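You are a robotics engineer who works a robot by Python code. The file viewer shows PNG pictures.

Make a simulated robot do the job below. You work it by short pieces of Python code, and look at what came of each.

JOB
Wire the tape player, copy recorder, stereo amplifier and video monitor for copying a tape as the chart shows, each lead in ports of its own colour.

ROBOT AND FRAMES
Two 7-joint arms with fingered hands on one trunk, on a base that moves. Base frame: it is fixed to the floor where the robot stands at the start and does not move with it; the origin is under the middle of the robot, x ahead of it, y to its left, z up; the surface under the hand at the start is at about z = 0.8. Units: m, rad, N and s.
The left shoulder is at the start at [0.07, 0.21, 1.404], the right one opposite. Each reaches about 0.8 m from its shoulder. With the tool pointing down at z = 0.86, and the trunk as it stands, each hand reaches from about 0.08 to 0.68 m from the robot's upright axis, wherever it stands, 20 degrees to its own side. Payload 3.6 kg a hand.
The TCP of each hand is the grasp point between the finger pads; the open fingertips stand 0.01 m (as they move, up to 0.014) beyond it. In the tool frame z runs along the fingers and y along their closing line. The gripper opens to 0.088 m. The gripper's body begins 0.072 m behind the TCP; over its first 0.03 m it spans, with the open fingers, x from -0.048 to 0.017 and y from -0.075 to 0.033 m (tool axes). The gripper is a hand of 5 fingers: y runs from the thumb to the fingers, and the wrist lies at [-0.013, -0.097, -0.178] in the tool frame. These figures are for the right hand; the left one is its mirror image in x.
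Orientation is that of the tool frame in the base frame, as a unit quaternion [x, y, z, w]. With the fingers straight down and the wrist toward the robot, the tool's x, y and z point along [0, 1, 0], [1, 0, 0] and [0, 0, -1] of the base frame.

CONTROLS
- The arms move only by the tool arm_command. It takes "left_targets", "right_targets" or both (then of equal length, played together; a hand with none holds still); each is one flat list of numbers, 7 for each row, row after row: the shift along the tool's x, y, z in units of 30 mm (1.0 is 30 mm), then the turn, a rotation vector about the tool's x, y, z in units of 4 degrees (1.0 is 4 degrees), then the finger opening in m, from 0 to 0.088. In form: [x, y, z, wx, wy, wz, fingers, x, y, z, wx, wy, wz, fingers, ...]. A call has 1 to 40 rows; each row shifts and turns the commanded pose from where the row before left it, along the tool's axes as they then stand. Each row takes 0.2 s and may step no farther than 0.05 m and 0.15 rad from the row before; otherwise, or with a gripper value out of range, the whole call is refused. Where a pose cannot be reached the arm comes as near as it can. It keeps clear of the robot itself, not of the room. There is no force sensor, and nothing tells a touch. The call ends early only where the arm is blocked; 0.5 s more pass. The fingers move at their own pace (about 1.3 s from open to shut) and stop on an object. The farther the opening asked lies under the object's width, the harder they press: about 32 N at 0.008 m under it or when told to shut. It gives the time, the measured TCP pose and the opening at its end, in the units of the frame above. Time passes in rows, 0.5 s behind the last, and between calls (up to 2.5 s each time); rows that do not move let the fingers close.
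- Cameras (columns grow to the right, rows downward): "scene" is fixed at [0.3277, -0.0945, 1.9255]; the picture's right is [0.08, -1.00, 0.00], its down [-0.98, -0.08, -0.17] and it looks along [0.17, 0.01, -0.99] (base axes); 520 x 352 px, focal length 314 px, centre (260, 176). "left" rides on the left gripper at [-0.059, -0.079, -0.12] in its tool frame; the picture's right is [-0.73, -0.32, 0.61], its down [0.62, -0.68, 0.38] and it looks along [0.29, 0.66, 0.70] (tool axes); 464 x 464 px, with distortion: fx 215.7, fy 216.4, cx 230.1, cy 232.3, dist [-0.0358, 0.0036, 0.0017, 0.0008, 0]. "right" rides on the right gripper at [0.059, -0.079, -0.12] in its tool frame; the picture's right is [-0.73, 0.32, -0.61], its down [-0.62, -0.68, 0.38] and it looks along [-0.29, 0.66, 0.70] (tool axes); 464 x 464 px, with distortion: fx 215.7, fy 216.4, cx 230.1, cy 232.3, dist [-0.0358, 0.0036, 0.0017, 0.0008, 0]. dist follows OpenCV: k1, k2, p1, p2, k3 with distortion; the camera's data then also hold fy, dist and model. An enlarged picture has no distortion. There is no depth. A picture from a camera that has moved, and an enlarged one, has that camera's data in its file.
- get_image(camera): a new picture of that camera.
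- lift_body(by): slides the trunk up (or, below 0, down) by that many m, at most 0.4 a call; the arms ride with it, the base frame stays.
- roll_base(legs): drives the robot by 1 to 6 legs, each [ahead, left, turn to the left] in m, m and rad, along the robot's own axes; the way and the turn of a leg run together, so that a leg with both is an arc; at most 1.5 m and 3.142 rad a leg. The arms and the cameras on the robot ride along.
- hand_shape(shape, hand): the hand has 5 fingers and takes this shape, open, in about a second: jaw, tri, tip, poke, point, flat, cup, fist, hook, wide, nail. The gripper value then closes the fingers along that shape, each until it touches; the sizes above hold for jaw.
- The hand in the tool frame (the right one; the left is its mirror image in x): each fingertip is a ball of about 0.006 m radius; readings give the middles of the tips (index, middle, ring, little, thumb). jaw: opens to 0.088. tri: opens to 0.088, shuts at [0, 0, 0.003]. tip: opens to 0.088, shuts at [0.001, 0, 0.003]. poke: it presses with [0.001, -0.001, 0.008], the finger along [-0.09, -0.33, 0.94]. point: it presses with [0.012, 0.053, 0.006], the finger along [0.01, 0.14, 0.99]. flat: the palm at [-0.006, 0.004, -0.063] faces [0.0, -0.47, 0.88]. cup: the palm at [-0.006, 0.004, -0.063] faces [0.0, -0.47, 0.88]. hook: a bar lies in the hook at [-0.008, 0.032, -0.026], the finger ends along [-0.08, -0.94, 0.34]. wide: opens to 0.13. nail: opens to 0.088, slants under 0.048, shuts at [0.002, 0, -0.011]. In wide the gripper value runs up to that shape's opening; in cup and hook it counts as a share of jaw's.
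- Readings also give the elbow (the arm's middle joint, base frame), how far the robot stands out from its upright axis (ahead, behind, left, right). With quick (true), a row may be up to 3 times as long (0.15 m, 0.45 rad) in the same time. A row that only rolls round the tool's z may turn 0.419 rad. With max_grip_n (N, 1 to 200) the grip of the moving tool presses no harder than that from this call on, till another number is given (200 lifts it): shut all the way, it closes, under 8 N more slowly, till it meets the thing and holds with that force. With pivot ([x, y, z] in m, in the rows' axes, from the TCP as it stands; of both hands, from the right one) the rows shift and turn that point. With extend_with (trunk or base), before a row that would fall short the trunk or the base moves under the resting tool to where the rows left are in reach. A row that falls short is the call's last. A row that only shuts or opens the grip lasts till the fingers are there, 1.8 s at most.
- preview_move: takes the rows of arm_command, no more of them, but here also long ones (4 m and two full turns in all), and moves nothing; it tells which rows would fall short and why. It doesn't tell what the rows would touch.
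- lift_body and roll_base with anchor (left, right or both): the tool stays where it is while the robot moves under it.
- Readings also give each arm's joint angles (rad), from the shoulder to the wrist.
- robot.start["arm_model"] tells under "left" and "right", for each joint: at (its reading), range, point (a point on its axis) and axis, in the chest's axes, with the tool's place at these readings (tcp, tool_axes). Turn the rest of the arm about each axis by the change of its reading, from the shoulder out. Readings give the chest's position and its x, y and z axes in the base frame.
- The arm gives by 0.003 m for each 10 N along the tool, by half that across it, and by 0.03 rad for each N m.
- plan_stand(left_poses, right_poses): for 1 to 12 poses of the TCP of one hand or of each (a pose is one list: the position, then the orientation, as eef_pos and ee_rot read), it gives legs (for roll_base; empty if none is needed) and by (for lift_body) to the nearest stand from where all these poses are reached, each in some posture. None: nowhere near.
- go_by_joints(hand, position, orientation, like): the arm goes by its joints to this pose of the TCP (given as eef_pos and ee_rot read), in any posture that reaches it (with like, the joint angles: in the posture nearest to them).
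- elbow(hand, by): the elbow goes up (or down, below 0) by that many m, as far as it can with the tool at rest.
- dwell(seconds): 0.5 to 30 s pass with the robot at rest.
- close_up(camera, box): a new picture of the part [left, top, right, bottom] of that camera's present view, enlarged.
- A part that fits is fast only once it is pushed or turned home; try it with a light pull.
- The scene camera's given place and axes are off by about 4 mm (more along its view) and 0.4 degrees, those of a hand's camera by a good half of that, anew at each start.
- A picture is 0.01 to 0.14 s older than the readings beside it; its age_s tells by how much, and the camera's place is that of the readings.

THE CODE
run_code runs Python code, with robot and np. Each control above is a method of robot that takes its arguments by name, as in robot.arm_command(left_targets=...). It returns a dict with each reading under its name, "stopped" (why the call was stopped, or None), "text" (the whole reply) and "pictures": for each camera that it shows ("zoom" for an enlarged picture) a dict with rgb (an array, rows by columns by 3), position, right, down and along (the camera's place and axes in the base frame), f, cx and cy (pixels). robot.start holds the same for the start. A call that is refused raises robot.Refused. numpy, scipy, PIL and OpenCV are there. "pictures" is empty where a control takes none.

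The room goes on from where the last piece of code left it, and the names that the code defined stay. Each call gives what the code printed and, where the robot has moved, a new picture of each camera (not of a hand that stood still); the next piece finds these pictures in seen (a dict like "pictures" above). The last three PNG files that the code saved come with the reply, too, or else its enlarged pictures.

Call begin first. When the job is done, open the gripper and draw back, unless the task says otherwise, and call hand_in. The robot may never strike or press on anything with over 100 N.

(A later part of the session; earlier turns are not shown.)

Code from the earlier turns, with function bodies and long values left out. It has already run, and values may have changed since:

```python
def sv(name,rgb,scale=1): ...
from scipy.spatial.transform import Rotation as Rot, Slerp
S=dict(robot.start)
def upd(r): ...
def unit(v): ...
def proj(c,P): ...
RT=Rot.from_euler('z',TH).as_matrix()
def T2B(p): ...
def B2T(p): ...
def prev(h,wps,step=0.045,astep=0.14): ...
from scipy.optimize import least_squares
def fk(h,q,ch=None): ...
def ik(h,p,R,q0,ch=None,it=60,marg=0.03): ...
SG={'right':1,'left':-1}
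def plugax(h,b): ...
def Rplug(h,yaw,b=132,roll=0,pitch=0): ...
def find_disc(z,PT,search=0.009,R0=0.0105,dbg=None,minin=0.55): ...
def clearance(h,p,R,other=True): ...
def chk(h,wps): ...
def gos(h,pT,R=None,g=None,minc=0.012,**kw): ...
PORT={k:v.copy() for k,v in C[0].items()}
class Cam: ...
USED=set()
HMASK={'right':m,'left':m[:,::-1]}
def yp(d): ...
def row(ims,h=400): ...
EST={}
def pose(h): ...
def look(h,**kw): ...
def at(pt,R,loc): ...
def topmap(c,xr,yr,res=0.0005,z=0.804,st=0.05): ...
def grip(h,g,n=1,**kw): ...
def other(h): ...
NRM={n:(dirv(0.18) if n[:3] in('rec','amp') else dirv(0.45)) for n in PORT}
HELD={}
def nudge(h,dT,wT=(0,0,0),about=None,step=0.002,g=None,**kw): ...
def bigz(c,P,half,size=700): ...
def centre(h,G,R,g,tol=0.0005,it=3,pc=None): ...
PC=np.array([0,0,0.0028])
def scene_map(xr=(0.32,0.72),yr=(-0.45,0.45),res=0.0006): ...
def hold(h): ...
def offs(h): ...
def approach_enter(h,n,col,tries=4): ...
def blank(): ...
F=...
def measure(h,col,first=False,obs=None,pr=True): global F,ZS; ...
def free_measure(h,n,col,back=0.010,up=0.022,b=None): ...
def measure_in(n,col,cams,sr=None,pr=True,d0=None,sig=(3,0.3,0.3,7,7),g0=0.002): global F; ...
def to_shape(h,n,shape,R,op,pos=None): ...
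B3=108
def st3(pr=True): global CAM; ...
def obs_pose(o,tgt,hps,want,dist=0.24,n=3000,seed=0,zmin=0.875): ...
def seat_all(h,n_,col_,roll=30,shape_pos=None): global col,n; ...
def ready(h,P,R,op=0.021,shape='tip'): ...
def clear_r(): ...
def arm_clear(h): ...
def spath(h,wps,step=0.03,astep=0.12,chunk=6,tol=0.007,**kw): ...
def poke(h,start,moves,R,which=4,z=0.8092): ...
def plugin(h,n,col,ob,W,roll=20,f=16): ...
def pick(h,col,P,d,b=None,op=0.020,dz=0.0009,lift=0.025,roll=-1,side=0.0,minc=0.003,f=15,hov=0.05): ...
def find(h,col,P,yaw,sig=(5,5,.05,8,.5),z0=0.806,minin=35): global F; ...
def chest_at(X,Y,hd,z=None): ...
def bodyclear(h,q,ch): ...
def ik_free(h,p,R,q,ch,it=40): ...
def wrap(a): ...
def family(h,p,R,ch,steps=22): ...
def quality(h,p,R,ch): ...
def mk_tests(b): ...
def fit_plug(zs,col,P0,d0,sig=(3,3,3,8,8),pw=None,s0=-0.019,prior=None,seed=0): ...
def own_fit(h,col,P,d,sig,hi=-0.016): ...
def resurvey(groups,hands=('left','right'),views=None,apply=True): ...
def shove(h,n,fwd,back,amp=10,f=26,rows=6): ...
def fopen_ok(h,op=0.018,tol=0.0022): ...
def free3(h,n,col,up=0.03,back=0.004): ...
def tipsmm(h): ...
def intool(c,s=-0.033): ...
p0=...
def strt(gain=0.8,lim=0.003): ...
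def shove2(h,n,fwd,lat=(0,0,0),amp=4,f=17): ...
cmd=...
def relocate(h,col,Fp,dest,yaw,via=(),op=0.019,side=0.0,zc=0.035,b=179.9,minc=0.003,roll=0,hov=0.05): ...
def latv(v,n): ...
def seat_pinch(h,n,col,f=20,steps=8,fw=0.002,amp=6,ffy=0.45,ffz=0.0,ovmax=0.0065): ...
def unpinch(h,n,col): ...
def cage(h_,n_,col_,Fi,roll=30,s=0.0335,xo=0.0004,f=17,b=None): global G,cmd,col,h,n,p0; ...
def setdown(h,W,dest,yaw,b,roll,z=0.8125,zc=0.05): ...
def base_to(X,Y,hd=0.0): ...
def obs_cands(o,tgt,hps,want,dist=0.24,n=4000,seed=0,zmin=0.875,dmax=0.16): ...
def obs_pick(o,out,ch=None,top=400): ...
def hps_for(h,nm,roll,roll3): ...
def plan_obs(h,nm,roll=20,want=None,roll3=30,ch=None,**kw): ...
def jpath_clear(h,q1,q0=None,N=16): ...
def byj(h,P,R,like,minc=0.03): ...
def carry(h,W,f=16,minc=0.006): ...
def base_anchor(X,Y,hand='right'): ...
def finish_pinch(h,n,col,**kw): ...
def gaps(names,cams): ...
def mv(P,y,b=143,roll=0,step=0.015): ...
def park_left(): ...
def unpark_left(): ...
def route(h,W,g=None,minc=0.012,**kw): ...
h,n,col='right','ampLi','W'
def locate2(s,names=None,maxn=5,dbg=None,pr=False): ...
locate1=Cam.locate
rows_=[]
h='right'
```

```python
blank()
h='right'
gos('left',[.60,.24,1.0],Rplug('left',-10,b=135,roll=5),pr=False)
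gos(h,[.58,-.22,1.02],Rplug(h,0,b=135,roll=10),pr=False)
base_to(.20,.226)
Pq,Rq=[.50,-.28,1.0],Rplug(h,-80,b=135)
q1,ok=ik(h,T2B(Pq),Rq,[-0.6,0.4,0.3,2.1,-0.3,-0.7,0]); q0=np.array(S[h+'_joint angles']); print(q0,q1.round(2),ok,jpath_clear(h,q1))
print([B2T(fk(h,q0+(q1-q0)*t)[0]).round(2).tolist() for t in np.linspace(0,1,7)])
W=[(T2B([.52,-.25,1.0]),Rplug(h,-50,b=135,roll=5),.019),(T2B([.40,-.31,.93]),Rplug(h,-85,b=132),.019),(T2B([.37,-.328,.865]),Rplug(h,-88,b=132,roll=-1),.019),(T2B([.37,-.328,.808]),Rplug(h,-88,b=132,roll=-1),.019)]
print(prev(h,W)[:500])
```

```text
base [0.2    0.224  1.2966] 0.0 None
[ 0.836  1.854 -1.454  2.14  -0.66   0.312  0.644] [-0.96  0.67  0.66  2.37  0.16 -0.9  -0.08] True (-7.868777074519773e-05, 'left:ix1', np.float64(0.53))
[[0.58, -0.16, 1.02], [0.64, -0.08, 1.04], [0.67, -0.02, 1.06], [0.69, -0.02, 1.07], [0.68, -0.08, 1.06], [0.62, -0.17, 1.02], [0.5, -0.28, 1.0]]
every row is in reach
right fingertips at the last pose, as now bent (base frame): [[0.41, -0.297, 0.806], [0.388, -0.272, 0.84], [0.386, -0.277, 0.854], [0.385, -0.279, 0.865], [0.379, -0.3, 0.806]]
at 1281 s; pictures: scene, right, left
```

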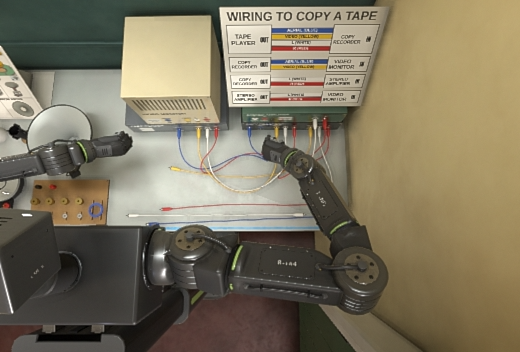

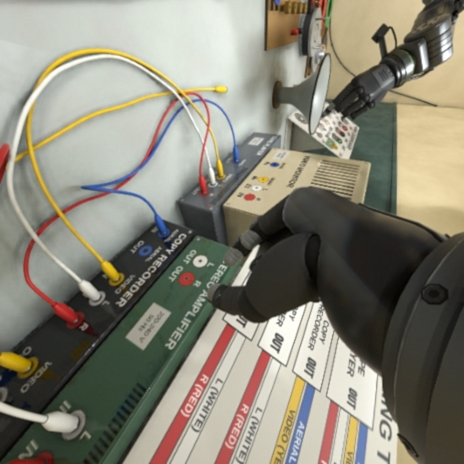

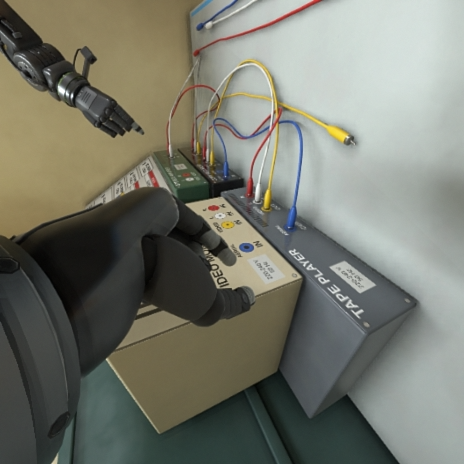

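```python
blank()
try:
    route(h,[([.56,-.25,1.0],-45,135,5)],g=0.019)
    upd(robot.elbow(hand='right',by=-0.18)); EST.clear(); print(S['right_joint angles'],B2T(S['right_elbow']),arm_clear('right'))
    route(h,[([.46,-.27,.97],-75,133,0),([.385,-.30,.93],-86,132,0),([.372,-.32,.868],-88,132,-1)],g=0.019)
    Fp=find(h,'B',[.370,-.346],-88,sig=(6,6,.05,10,.5),minin=30)
finally:
    c=look(h,maxn=4)
    sv('a.png',row([F['ims'][0],topmap(c.img(),(0.31,0.50),(-0.43,-0.22),0.0004,z=0.806)],480))
```

```text
right q [ 0.85  1.91 -1.63  2.2  -0.38 -0.32  0.81] elb [ 0.21 -0.28  1.34] (0.06297846481908816, 'frame')
[2.166, 2.288, -2.416, 2.203, 0.906, -0.613, -0.923] [ 0.125  -0.2288  1.1742] (0.04194771067374101, 'frame')
right q [ 0.61  1.57 -2.17  1.99 -0.71 -1.32  1.76] elb [ 0.27 -0.29  1.27] (0.10189393277706045, 'wall')
found [ 0.3676 -0.3428  0.806 ] [-87.5   0. ] [72] n 4 raw z,pitch [ 0.806 -1.1  ]
at 1292 s; pictures: scene, right, a.png
```

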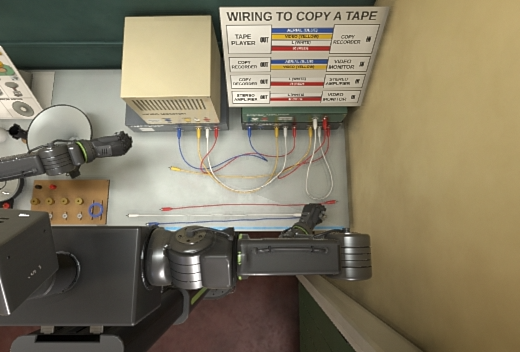

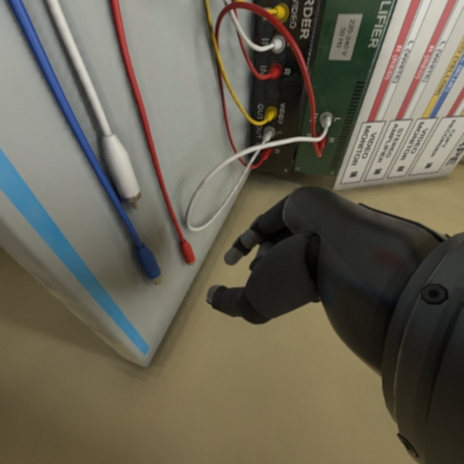

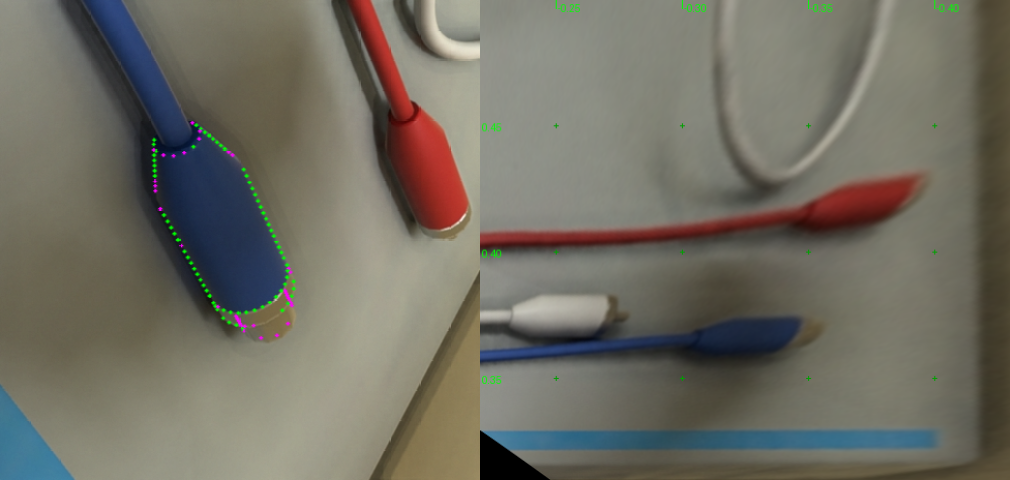

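```python
blank()
upd(robot.elbow(hand='right',by=-0.2)); EST.clear(); print(S['right_joint angles'],B2T(S['right_elbow']),arm_clear('right'))
n,col='recAo','B'
Wc=[([.385,-.31,.86],-85,3),([.44,-.22,.90],-50,8),([.53,-.14,.90],-15,12),([.62,-.118,.875],0,12)]
W=[(T2B([.367,-.322,.808]),Rplug(h,-88,b=132,roll=-1),.019)]+[(T2B(p),Rplug(h,y,b=132,roll=r_),.0) for p,y,r_ in Wc]
print(prev(h,W)[:400],chk(h,W))
ob=plan_obs(h,n,roll=12,roll3=20)
```

```text
[0.607, 1.574, -2.171, 1.99, -0.71, -1.321, 1.759] [ 0.2683 -0.29    1.2704] (0.10189384714881174, 'wall')
every row is in reach
right fingertips at the last pose, as now bent (base frame): [[0.628, -0.054, 0.869], [0.602, -0.067, 0.907], [0.607, -0.067, 0.921], [0.608, -0.065, 0.932], [0.63, -0.086, 0.877]] (0.012014073355347108, 'table:th1')
obs [ 0.604 -0.016  0.919] [-42.89  -0.88 -10.1    0.29 295.44 280.88] [ 0.38 -0.87 -0.31] [ 1.04  0.04 -1.86  1.39  0.59 -0.08 -0.71]
at 1293 s; pictures: scene
```

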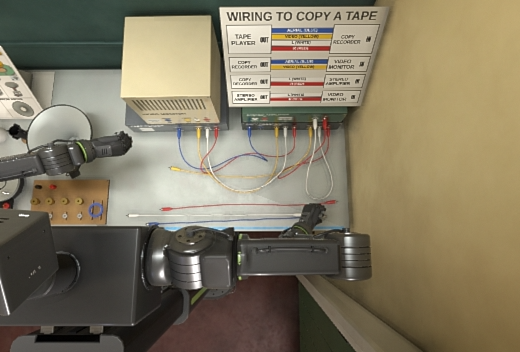

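```python
blank()
ims=[]
try:
    ims=pick(h,col,Fp['P'],Fp['d'],op=0.019,dz=0.0006)
    carry(h,[([.395,-.305,.865],-82,3),([.45,-.26,.925],-60,8),([.525,-.205,.945],-35,10),([.58,-.14,.915],-10,12),([.625,-.12,.885],0,12)])
    gos('left',[.58,.08,.97],ob[2],pr=False)
    plugin(h,n,col,ob,[],roll=12)
    print(B2T(S[h+'_elbow']),arm_clear(h),arm_clear('left'))
finally:
    sv('a.png',row(ims+F['ims'],380)); sv('b.png',scene_map())
```

```text
pick err [-0.5  0.1 -0. ] n 4 inl [20] thumb x -0.001
right grip 0.0166 ix [0.0005, 0.0098, 0.0023] th [-0.0001, -0.0099, 0.001]
right grip 0.0134 ix [0.0004, 0.0099, 0.0035] th [0.0003, -0.0084, 0.001]
lifted w 0.0124 offs [-0.4, 1.4] inl [23] dx [ 0.1 -0.7 -0.3 -1.6  2.6]
w 0.0101 q [ 1.1   1.41 -1.99  1.86 -2.19 -0.1   2.04] elb [ 0.33 -0.28  1.25]
w 0.0101 q [0.962, 1.309, -1.913, 1.73, -2.089, -0.159, 1.937]
gap 29.8 lat 0.22 3.10 yp [ 2.  -0.4] inl [36, 35] hold 21.6 offs [0.1, 2.7] w 0.0099 n 4 4
[ 0.3467 -0.2731  1.2228] (0.11682733571961064, 'wall') (0.05993394626244213, 'left')
at 1309 s; pictures: scene, right, left, a.png, b.png
```

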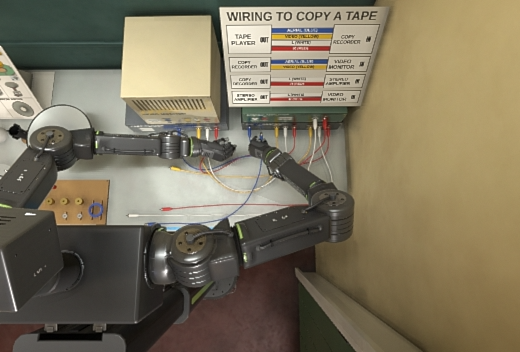

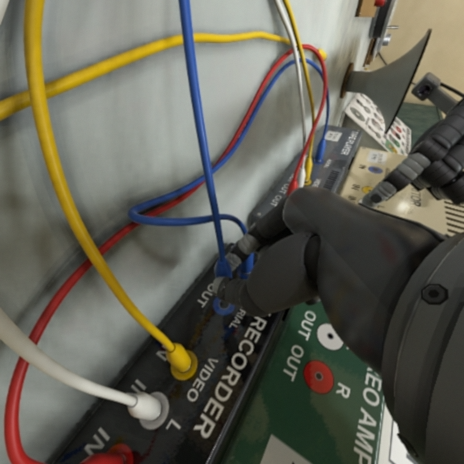

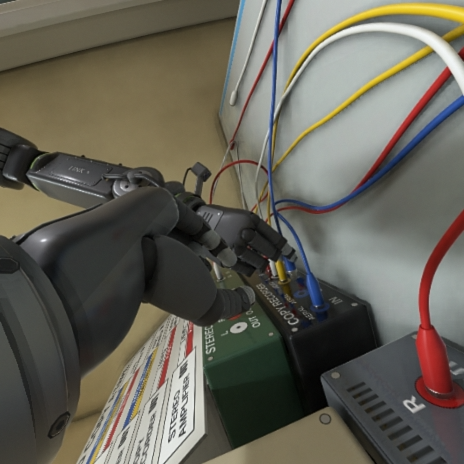

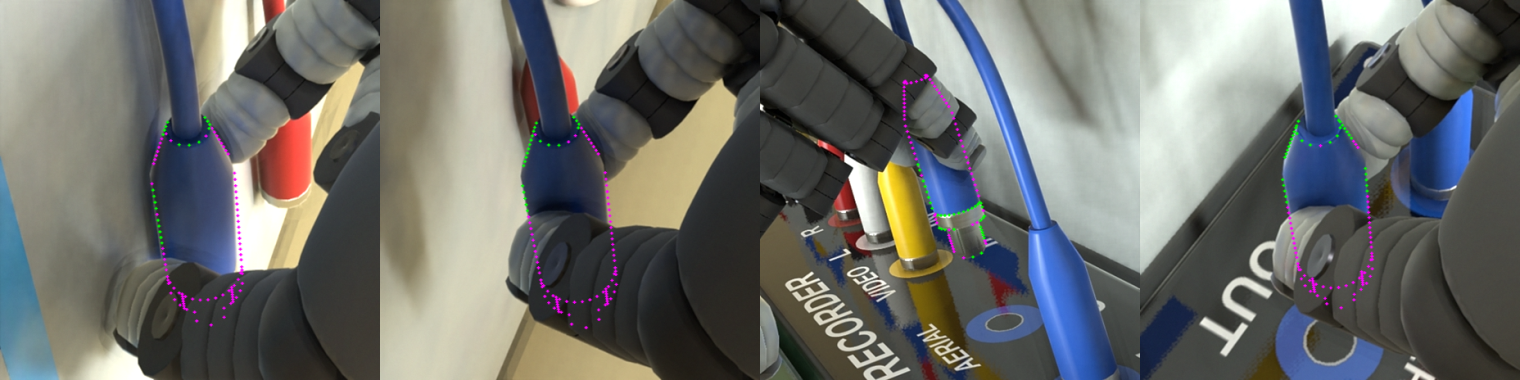

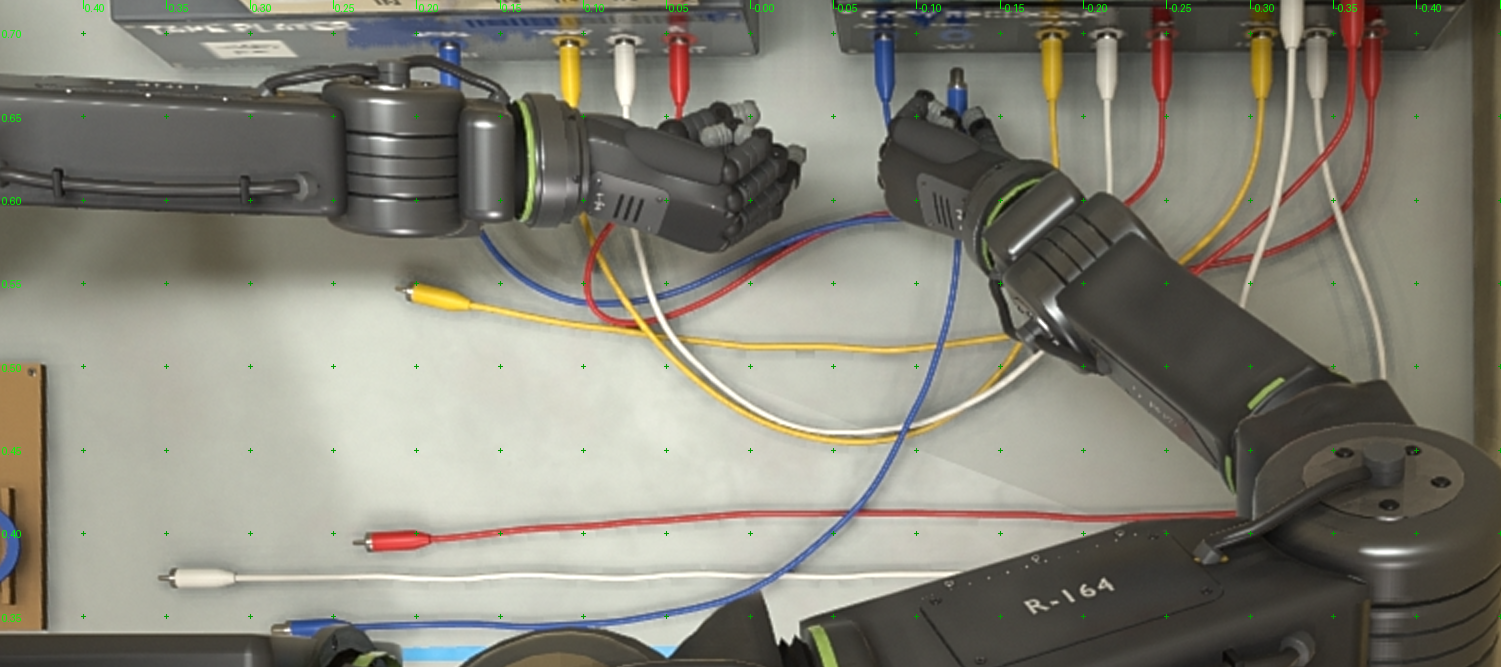

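```python
blank()
ims=[]
try:
    approach_enter(h,n,col); print(S[h+'_joint angles'],arm_clear(h),clearance(h,*pose(h)))
    Fi,ims=finish_pinch(h,n,col,amp=6,ffy=0.25,steps=10,ovmax=0.006)
finally:
    sv('a.png',row(ims or F['ims'],450))
```

```text
gap 13.2 lat 0.86 -1.58 yp [-0.  -1.4] inl [32, 29] hold 21.7 offs [0.6, 1.6] w 0.0081 n 4 4
gap 7.8 lat 0.39 0.02 yp [ 0.2 -0.8] inl [39, 27] hold 20.9 offs [0.8, 0.8] w 0.0089 n 4 4
[0.965, 1.255, -1.885, 1.672, -2.051, -0.141, 1.939] (0.10055473965718864, 'right') (0.033764817817338984, 'right:lit')
gap 7.0 lat 0.11 -0.07 yp [-1.5 -1.1] inl [36, 30] hold 19.8 offs [0.4, 1.8] w 0.009 n 4 4
    overdrive 2.1 drift [-0.   0.9  0. ]
gap 5.7 lat 0.47 0.07 yp [ 1.4 -0.1] inl [37, 31] hold 19.5 offs [0.1, 1.0] w 0.0087 n 4 3
    overdrive 2.6 drift [ 0.   1.  -0.3]
gap 5.4 lat 0.56 -0.05 yp [ 1.8 -1. ] inl [32, 28] hold 18.7 offs [0.5, 2.3] w 0.0097 n 4 3
    overdrive 3.4 drift [ 0.   1.1 -0.2]
gap 5.2 lat 0.47 -0.04 yp [ 1.2 -0.3] inl [29, 28] hold 18.1 offs [-0.7, 1.9] w 0.01 n 4 3
    overdrive 4.6 drift [ 0.   1.2 -0.6]
gap 4.8 lat 0.52 -0.01 yp [0.5 0.3] inl [28, 33] hold 16.9 offs [-0.2, 2.2] w 0.0089 n 4 3
    overdrive 5.0 drift [ 0.   1.4 -0.5]
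gap 4.7 lat 0.37 -0.08 yp [0.3 0.2] inl [28, 38] hold 15.8 offs [0.1, 1.6] w 0.0083 n 4 3
    overdrive 4.8 drift [ 0.   1.6 -0.3]
gap 4.2 lat 0.36 -0.16 yp [ 0.7 -0.6] inl [29, 41] hold 13.4 offs [-1.2, 1.6] w 0.0097 n 4 3
    overdrive 4.0 drift [ 0.   0.2 -0.1]
right grip 0.0186 ix [0.0022, 0.0109, 0.0027] th [0.0005, -0.0123, 0.0013]
recAo free: gap 4.2 yp [-0.4 -0.1] inl [45, 62]
at 1334 s; pictures: scene, right, a.png
```

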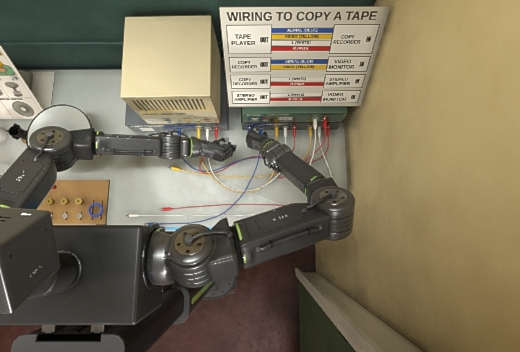

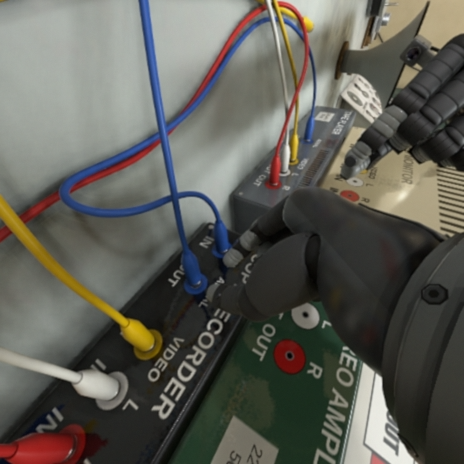

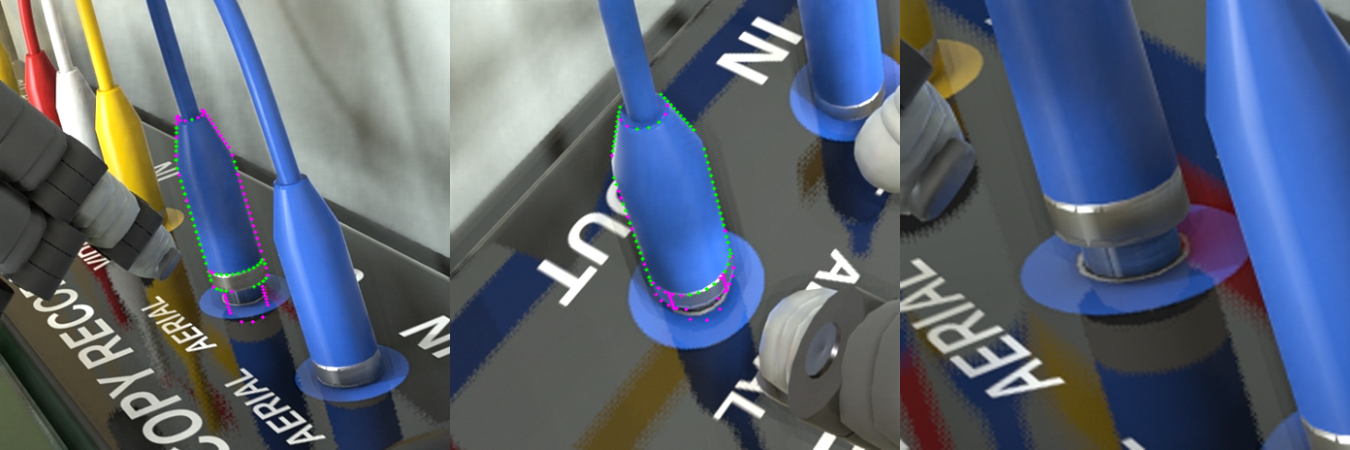

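```python
blank()
ims=[]
try:
    R3=Rplug(h,yp(NRM[n])[0],b=B3,roll=17); print(clearance(h,T2B(PORT[n]-[.037,0,0]),R3),prev(h,[(T2B(PORT[n]+[-0.085,0,0.062]),R3,.018),(T2B(PORT[n]-[.037,0,0]),R3,.018)])[:60])
    to_shape(h,n,'tri',R3,0.018)
    ims=cage(h,n,col,Fi,roll=17)
    o=look('left',maxn=4); c=look(h,maxn=4); gaps(['recAi'],[o,c])
finally:
    sv('a.png',row(ims or F['ims'],450))
```

```text
(0.020992664765387994, 'table:cam') every row is in reach
right fingertips at the last pose, as 
right grip 0.0179 ix [0.0062, 0.0141, 0.0033] th [-0.0007, -0.0163, 0.0027]
centre err [ 0.18 -0.5   0.09]
right grip 0.0 ix [0.0068, 0.0035, 0.0033] th [0.0008, -0.0056, 0.0028]
closed gap 4.4 [-0.8 -0.5] [43, 29] in tool [-1.5  2.3  3.5] [[6.8, 3.5, 3.3], [-7.3, 9.8, 5.2], [0.8, -5.6, 2.8]] ov 0.0
pushed gap 4.2 [-2.9 -2.3] [41, 29] in tool [-2.5  4.4  2.8] [[5.4, 0.9, 1.7], [-11.5, 7.7, 3.5], [0.8, -2.7, 1.8]] ov 2.0
pushed gap 2.4 [-1.1 -1.3] [37, 28] in tool [-2.4  5.2  2.6] [[5.4, 0.9, 1.7], [-11.5, 7.7, 3.5], [0.9, -1.3, 1.7]] ov 2.5
pushed gap 1.2 [2.1 0.5] [38, 24] in tool [-1.4  4.9  2.6] [[5.5, 2.1, 3.1], [-12.2, 6.9, 4.4], [1.3, -0.5, 1.7]] ov 3.5
pushed gap 0.4 [-0.7  0.1] [41, 27] in tool [-1.6  6.2  1.7] [[5.7, 2.1, 2.9], [-12.1, 6.4, 2.6], [1.7, -1.1, 1.7]] ov 4.4
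pushed gap -1.2 [4.2 2.5] [44, 14] in tool [-1.6  6.   0.2] [[4.4, 3.0, 2.5], [-6.9, -8.8, -4.1], [0.9, 3.5, 0.7]] ov 3.7
pushed gap -0.8 [-0.1  0.7] [42, 17] in tool [-2.   6.6 -0.7] [[4.4, 3.0, 2.5], [-6.9, -8.8, -4.1], [0.9, 3.5, 0.7]] ov 4.6
right grip 0.0176 ix [0.0083, 0.0191, 0.0037] th [-0.0003, -0.0151, 0.0023]
Traceback (most recent call last):
  File "code181", line 6, in <module>
    ims=cage(h,n,col,Fi,roll=17)
  File "code128", line 27, in cage
    nudge(h,-bk*NRM[n]+np.array([0,SG[h]*0.4,0])*bk,step=0.002); grip(h,0.018,n=2); c,o=free3(h,n,col); Fi=dict(F)
                                                                                        ~~~~~^^^^^^^^^
  File "code107", line 15, in free3
    if not ok or (a>7 and min(F['inl'])>12): raise Abort('plug may be caught: fingers %s angle %.1f'%(e,a))
                                             ^^^^^^^^^^^^^^^^^^^^^^^^^^^^^^^^^^^^^^^^^^^^^^^^^^^^^^^^^^^^^^
Abort: plug may be caught: fingers [4.1 4.9 0.9] angle 18.1
at 1359 s; pictures: scene, right, a.png
```

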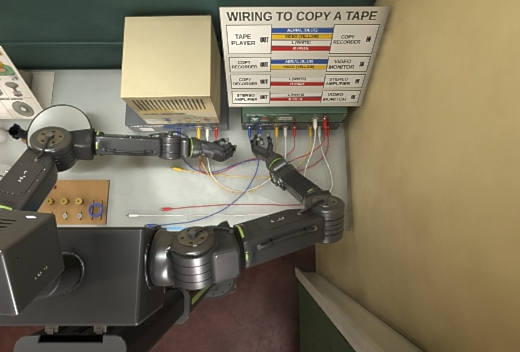

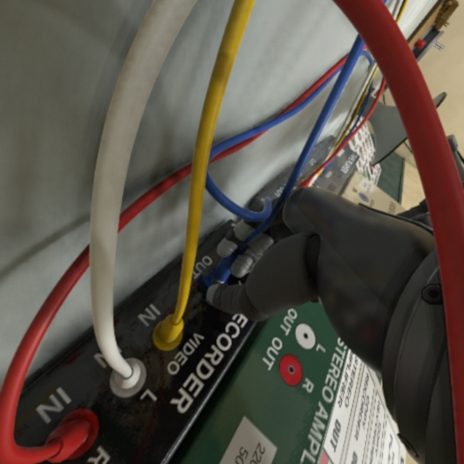

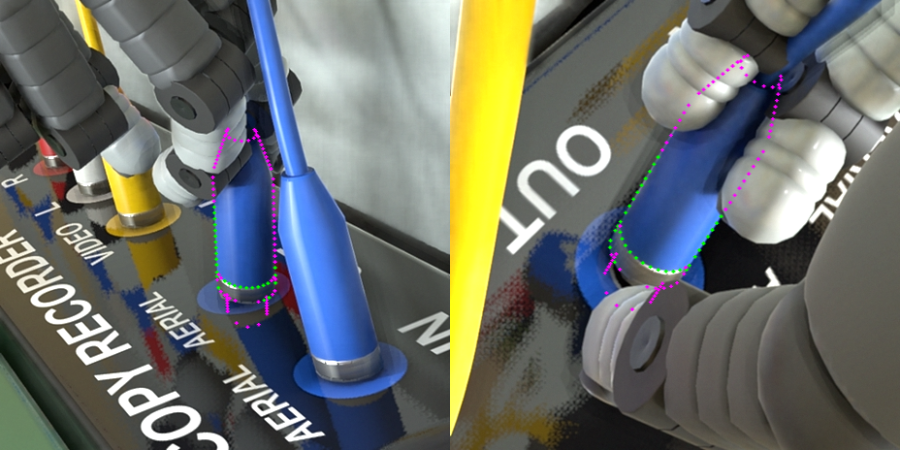

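```python
blank()
def see():
    global F
    c=look(h,maxn=4); o=look(other(h),maxn=4); measure_in(n,col,[o,c],sr=[(-0.026,0),(-0.02,0)],sig=(3,.5,.5,7,6),g0=0.002,d0=F['d']); print(tipsmm(h),intool(c),getattr(o,'res',None)); return c,o
c,o=see()
e=latv((F['d']-NRM[n])*0.033,n); print(e)
nudge(h,0.9*e-0.001*NRM[n],step=0.003); c,o=see()
sv('a.png',row([bigz(o,PORT[n]-[0.025,0,0],0.035)[1],bigz(c,PORT[n]-[0.03,0,0],0.03)[1]],600))
```

```text
recAo free: gap 1.8 yp [-17.2   6.7] inl [30, 38]
[[8.3, 19.1, 3.7], [-8.3, 10.8, 0.7], [-0.3, -15.1, 2.3]] [ 0.3 20.7  0.8] {'ampLo': 0.04, 'recAo': 0.11, 'tapR': 0.09, 'recAi': 0.14}
[ 0.     -0.0098  0.0039]
recAo free: gap 2.2 yp [-13.7   4.1] inl [34, 34]
[[8.0, 20.8, 4.5], [-7.2, 14.7, 2.0], [-0.3, -15.1, 2.3]] [ 0.6 24.6  1.6] {'ampLo': 0.03, 'tapR': 0.02, 'recAi': 0.07, 'recVi': 0.11}
at 1361 s; pictures: scene, right, a.png
```

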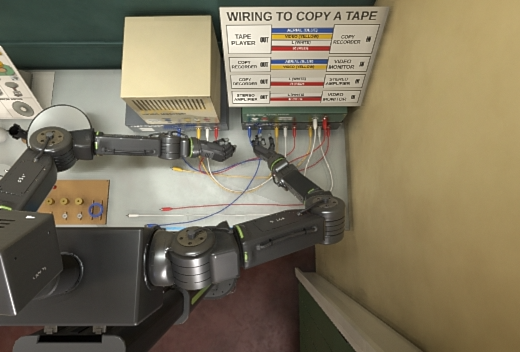

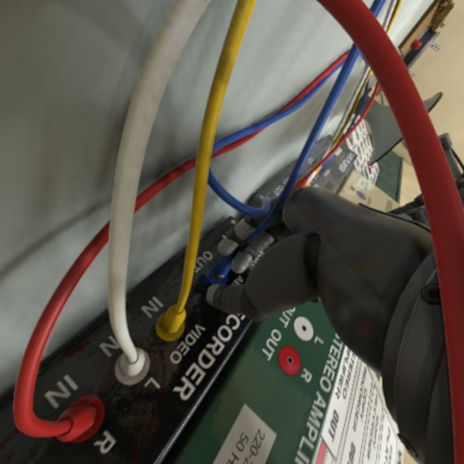

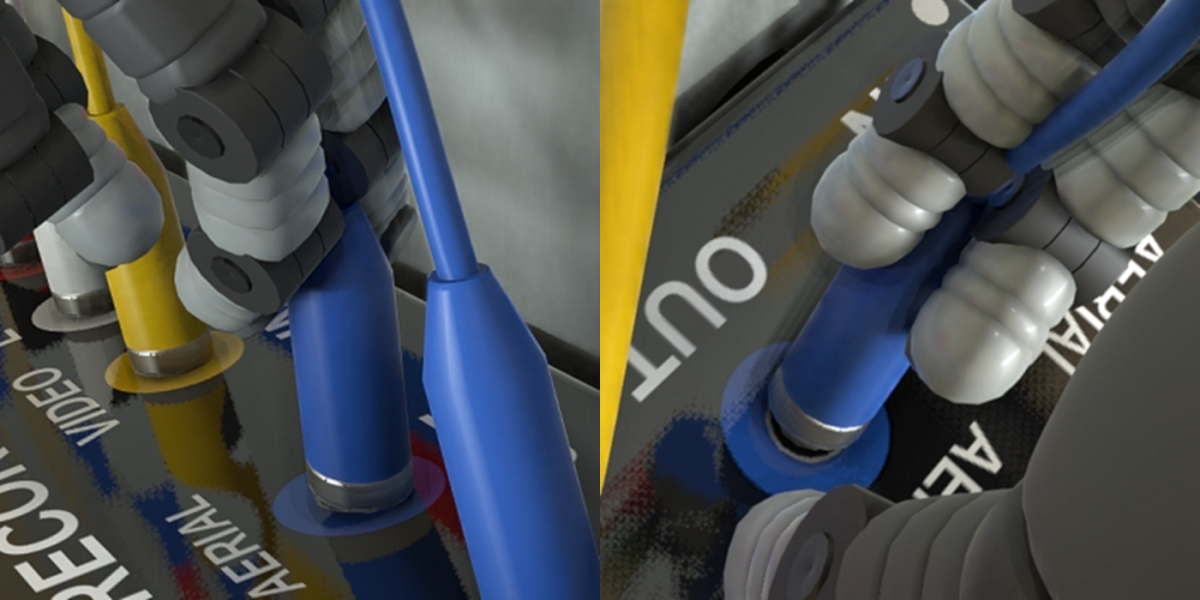

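```python
blank()
for k in range(3):
    e=latv((F['d']-NRM[n])*0.033,n)
    nudge(h,-0.0035*NRM[n]+np.clip(0.4*e,-0.003,0.003),step=0.002); c,o=see()
    if F['gap']>0.0045: break
sv('a.png',row([bigz(o,PORT[n]-[0.03,0,0],0.04)[1],bigz(c,PORT[n]-[0.04,0,0],0.035)[1]],600))
```

```text
recAo free: gap 0.6 yp [-18.1   8.4] inl [27, 32]
[[7.3, 7.0, 0.3], [-8.0, 15.5, 3.0], [-0.3, -15.1, 2.3]] [ 1.  32.7  5.7] {'ampLo': 0.02, 'tapR': 0.04, 'recAi': 0.02, 'recVi': 0.09}
recAo free: gap 2.9 yp [-11.9   4.7] inl [32, 32]
[[7.1, 15.0, 3.2], [-7.4, 16.1, 3.3], [-0.3, -15.1, 2.3]] [ 1.2 28.3  4.1] {'ampLo': 0.03, 'recAo': 0.05, 'tapR': 0.11, 'recAi': 0.08}
recAo free: gap 3.0 yp [-8.6  2.6] inl [36, 23]
[[7.1, 15.0, 3.2], [-7.5, 14.7, 3.0], [-0.3, -15.1, 2.3]] [-0.6 29.5  6.3] {'ampLo': 0.04, 'recAo': 0.08, 'tapR': 0.11, 'recAi': 0.12}
at 1366 s; pictures: scene, right, a.png
```

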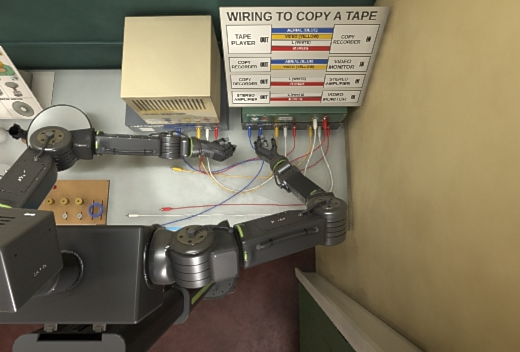

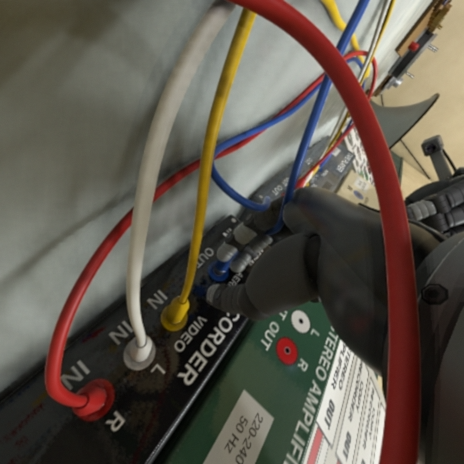

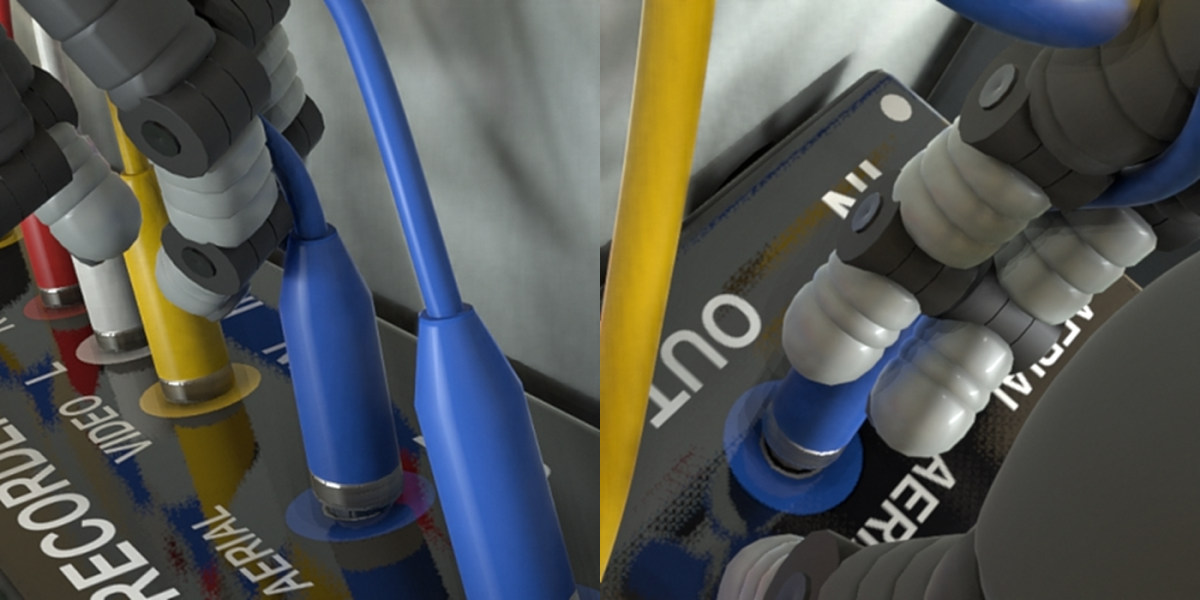

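```python
blank()
g0=F['gap']
for k in range(9):
    nudge(h,np.array([-0.005 if k<3 else -0.008,0.001 if k<4 else 0.0,0.0]),step=0.003); c,o=see()
    if F['gap']>g0+0.0012 or not fopen_ok(h,tol=0.003)[0]: break
print(B2T(pose(h)[0]),clearance(h,*pose(h)))
sv('a.png',row([bigz(o,B2T(pose(h)[0])+[0.0,0.02,0],0.07)[1],bigz(c,B2T(pose(h)[0])+[-0.01,0.015,0],0.045)[1]],600))
```

```text
recAo free: gap 3.1 yp [-6.2  1.6] inl [36, 30]
[[8.4, 14.9, 3.3], [-7.5, 14.7, 3.0], [-0.3, -15.1, 2.3]] [-1.9 26.5 10.8] {'ampLo': 0.04, 'recAo': 0.07, 'tapR': 0.12, 'recAi': 0.11}
recAo free: gap 3.2 yp [-4.8  0.5] inl [35, 34]
[[6.6, 14.8, 3.5], [-7.5, 14.7, 3.0], [-0.3, -15.1, 2.3]] [-3.5 24.9 14.1] {'ampLo': 0.03, 'recAo': 0.06, 'tapR': 0.11, 'recAi': 0.11}
recAo free: gap 3.2 yp [-3.9  0.7] inl [37, 32]
[[6.6, 14.8, 3.5], [-7.5, 14.7, 3.0], [-0.3, -15.1, 2.3]] [-4.1 23.9 18.9] {'ampLo': 0.02, 'recAo': 0.04, 'tapR': 0.09, 'recAi': 0.07}
recAo free: gap 3.2 yp [-3.7  0.9] inl [37, 31]
[[6.6, 14.8, 3.5], [-7.0, 14.7, 3.9], [-0.3, -15.1, 2.3]] [-5.9 22.  27.1] {'ampLo': 0.02, 'recAo': 0.04, 'tapR': 0.1, 'recAi': 0.06}
recAo free: gap 3.3 yp [-1.8  1.3] inl [37, 32]
[[6.6, 14.8, 3.5], [-6.6, 14.6, 2.9], [-0.3, -15.1, 2.3]] [-8.2 20.4 34.3] {'ampLo': 0.02, 'recAo': 0.04, 'tapR': 0.09, 'recAi': 0.07}
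recAo free: gap 3.3 yp [-1.7  1.3] inl [40, 22]
[[8.4, 14.9, 4.0], [-6.6, 14.8, 4.3], [-0.3, -15.1, 2.3]] [-10.6  20.4  41.9] {'ampLo': 0.02, 'recAo': 0.05, 'tapR': 0.1, 'recAi': 0.05}
recAo free: gap 3.3 yp [-1.3  1.1] inl [39, 23]
[[8.5, 14.0, 3.1], [-8.3, 14.7, 3.3], [-0.3, -15.1, 2.3]] [-12.6  20.2  50. ] {'ampLo': 0.02, 'recAo': 0.04, 'tapR': 0.09, 'recAi': 0.06}
recAo free: gap 3.3 yp [-0.2  1.1] inl [38, 27]
[[6.4, 15.7, 3.0], [-6.7, 14.9, 2.7], [-0.3, -15.1, 2.3]] [-14.2  19.8  58.4] {'ampLo': 0.01, 'recAo': 0.03, 'tapR': 0.1, 'recAi': 0.06}
recAo free: gap 3.5 yp [0.3 0.7] inl [38, 37]
[[6.4, 15.7, 3.0], [-6.7, 14.9, 2.7], [-0.3, -15.1, 2.3]] [-16.8  19.3  64.4] {'ampLo': 0.02, 'recAo': 0.05, 'tapR': 0.09, 'recAi': 0.09}
[ 0.5832 -0.1357  0.8499] (0.02920061114120778, 'table:cam')
at 1375 s; pictures: scene, right, a.png
```

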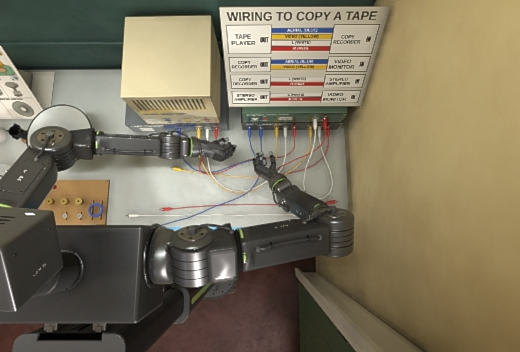

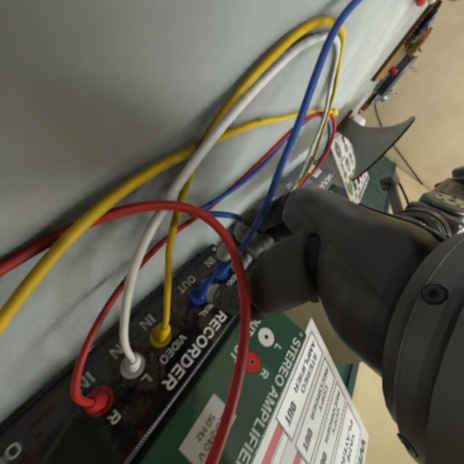

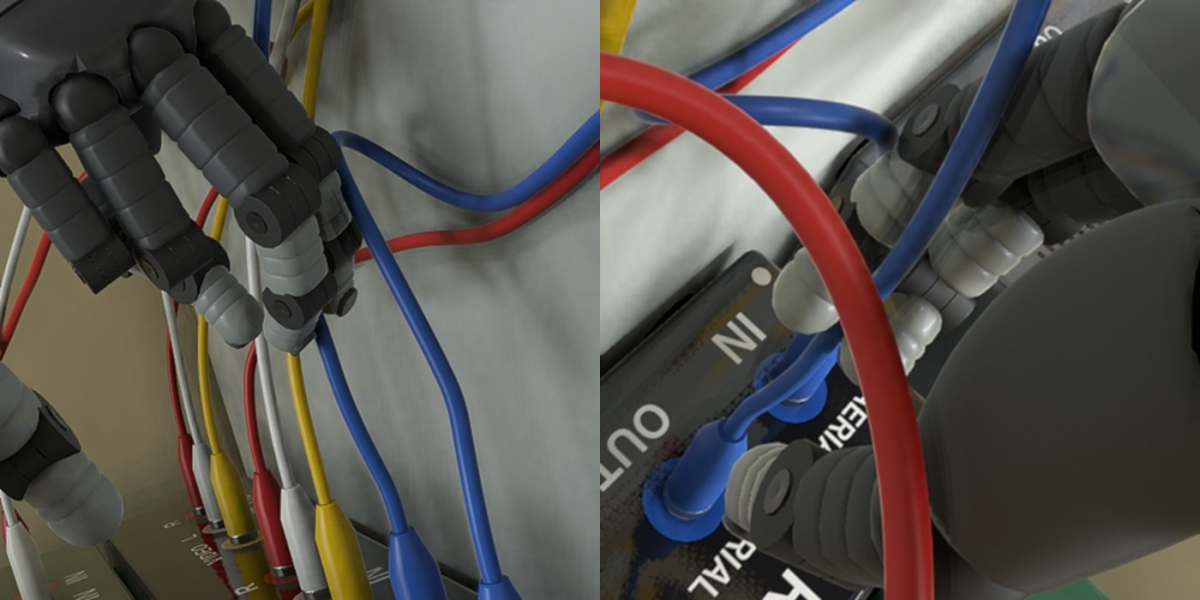

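```python
blank()
ims=[]
nudge(h,[-0.006,0.020,-0.002],step=0.004); c,o=see(); ims.append(bigz(c,B2T(pose(h)[0])+[-0.0,0.005,0],0.04)[1])
nudge(h,[-0.003,0.006,0.015],step=0.004); c,o=see(); ims.append(bigz(c,B2T(pose(h)[0])+[-0.0,0.005,0],0.04)[1])
sv('a.png',row(ims+[bigz(o,B2T(pose(h)[0])+[0.0,0.0,0],0.07)[1]],500))
```

```text
recAo free: gap 3.5 yp [-3.3  1.5] inl [40, 35]
[[6.4, 15.7, 3.0], [-6.7, 14.9, 2.7], [-0.3, -15.1, 2.3]] [-15.8   1.9  71.4] {'ampLo': 0.01, 'recAo': 0.03, 'tapR': 0.09, 'recAi': 0.06}
recAo free: gap 3.5 yp [-4.5  1.1] inl [37, 20]
[[8.4, 15.4, 2.3], [-7.2, 15.1, 4.3], [-0.3, -15.1, 2.3]] [-2.  -0.2 80.6] {'ampLo': 0.01, 'recAo': 0.04, 'tapR': 0.07, 'recAi': 0.06}
at 1378 s; pictures: scene, right, a.png
```

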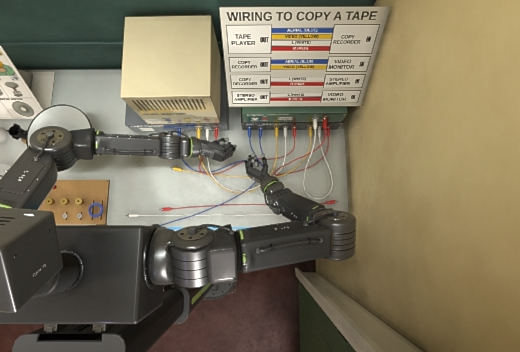

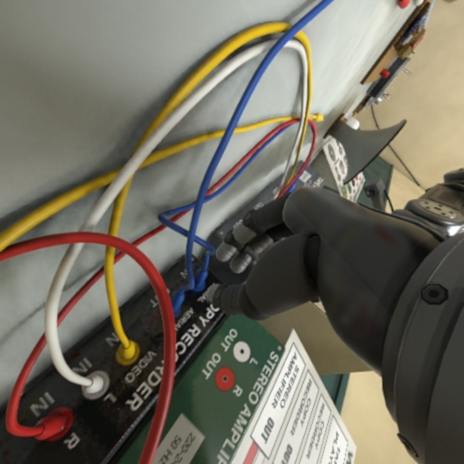

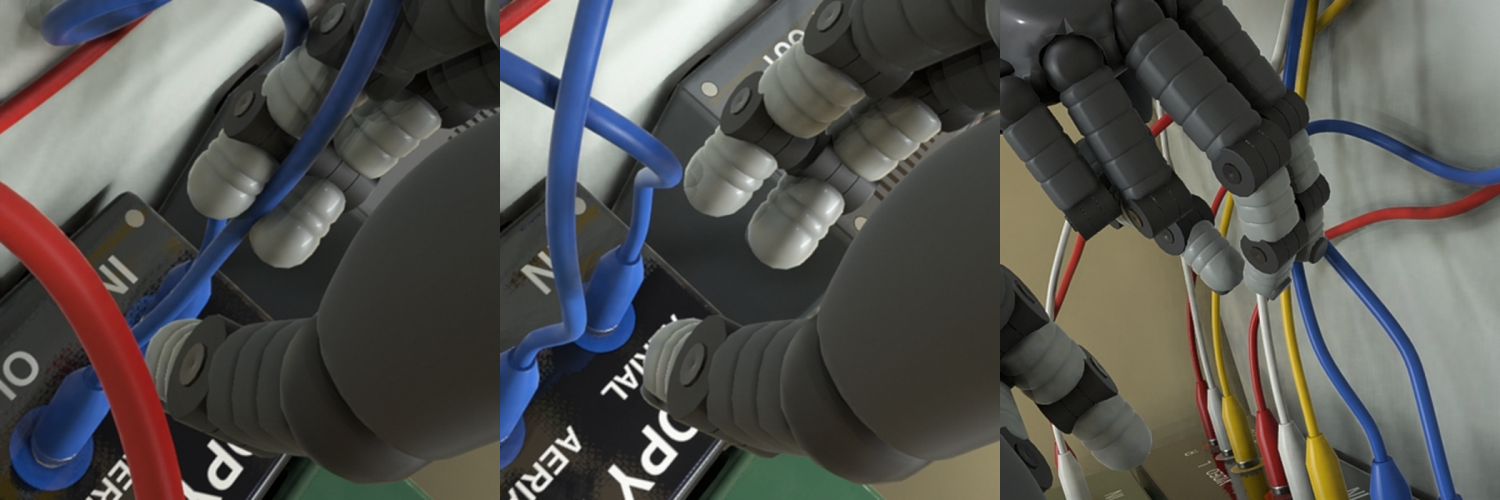

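```python
blank()
def offs_in(h,c):
    p,R=c.tool(); Pl=R.T@(T2B(F['P'])-p); dl=R.T@T2B(F['d']); HELD[h]=(Pl,dl); return offs(h),round(hold(h)*1000,1)
def conegrip(h_,n_,col_,Fi,roll=15,b=128,s=0.0320,low=0.0012):
    global h,n,col,p0,cmd,RC
    h,n,col=h_,n_,col_; RC=Rplug(h,yp(NRM[n])[0],b=b,roll=roll); up=-B2T(RC@plugax(h,b)[1])
    d=unit(3*Fi['d']+NRM[n]); G=PORT[n]-(Fi['gap']+s)*d-low*up
    gos(h,at(G+0.028*up,RC,PC),RC,g=0.017,pr=False,minc=0.004); look(h,maxn=4)
    centre(h,G,RC,0.017,tol=0.0004,it=4); st3(pr=False); print('open',offs_in(h,CAM[0]),intool(CAM[0],-s))
    grip(h,0.006,max_grip_n=5); grip(h,0.0,n=2,max_grip_n=10); p0=B2T(look(h,maxn=4).tool()[0]); cmd=0; st3(pr=False); crep('closed',0)
def crep(t,ov):
    of,hd=offs_in(h,CAM[0]); print(t,'gap %.1f'%(F['gap']*1000),yp(F['d']),F['inl'],'offs',of,'hold',hd,'w',S[h+'_gripper_width'],'ix/th',tipsmm(h)[0],tipsmm(h)[2],'ov %.1f'%(ov*1000)); return of,hd
def conepush(f=16,ffy=0.2,ovmax=0.007,steps=8,amp=5):
    global cmd
    ov=cmd-(B2T(CAM[0].tool()[0])-p0)@NRM[n]; good=lambda: F['inl'][0]>=14; home=0
    for k in range(steps):
        e=np.clip(0.8*latv((F['d']-NRM[n])*0.036,n),-0.002,0.002)*good(); x=float(np.clip(ovmax-ov,0,0.002))
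        if home: x=min(x,0.001)
        shove2(h,n,x,e+np.array([0,-SG[h]*ffy,0])*x*(ov<0.003),amp=amp,f=f); cmd+=x; st3(pr=False); ov=cmd-(B2T(CAM[0].tool()[0])-p0)@NRM[n]; of,hd=crep('pushed',ov)
        if F['gap']<0.00025 and good():
            home+=1
            if ov>0.0038 or home>1: break
        T=tipsmm(h)
        if hd<20 or abs(np.mean(of))>3 or T[0][1]-T[2][1]<11: print('  slipping'); break
    return ov
def conefree(ov,b=128):
    bk=max(ov-0.0005,0); nudge(h,-bk*NRM[n]+np.array([0,SG[h]*0.2,0])*bk,step=0.002); grip(h,0.018,n=2); free_measure(h,n,col,back=0.004,up=0.028,b=b); HELD.pop(h,None); return dict(F)
try:
    gos(h,PORT[n]+[-0.095,0,0.07],Rplug(h,0,b=120,roll=17),pr=False)
    to_shape(h,n,'tip',Rplug(h,0,b=128,roll=15),0.017)
    c=look(h,maxn=4); o=look('left',maxn=4); Fi=dict(measure_in(n,col,[o,c],sig=(2,.3,.3,4,4),g0=0.003)); gaps(['recAi','recVi'],[o,c])
    conegrip(h,n,col,Fi)
finally:
    c=look(h,maxn=4); o=look('left',maxn=4)
    sv('a.png',row([bigz(o,PORT[n]-[0.025,0,0],0.035)[1],bigz(c,PORT[n]-[0.03,0,0],0.025)[1]],550))
```

```text
right grip 0.0164 ix [-0.0002, 0.0132, 0.0026] th [-0.0002, -0.0149, 0.001]
recAo free: gap 3.4 yp [-4.6  1.1] inl [43, 64]
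recAi free: gap 0.4 yp [2.3 1.8] inl [52, 58]
recVi free: gap -0.1 yp [0.2 1.4] inl [47, 72]
centre err [-0.1 -0.1  0. ]
open ([-1.2, -1.3], np.float64(31.8)) [-1.1  1.2  1.8]
right grip 0.0093 ix [0.001, 0.009, 0.0036] th [-0.0001, -0.0093, 0.0024]
right grip 0.0063 ix [0.001, 0.009, 0.0036] th [-0.0001, -0.0093, 0.0024]
closed gap 3.7 [-2.2  0.4] [42, 9] offs [-2.3, -0.7] hold 32.4 w 0.0063 ix/th [1.0, 9.0, 3.6] [-0.1, -9.3, 2.4] ov 0.0
at 1388 s; pictures: scene, right, a.png
```

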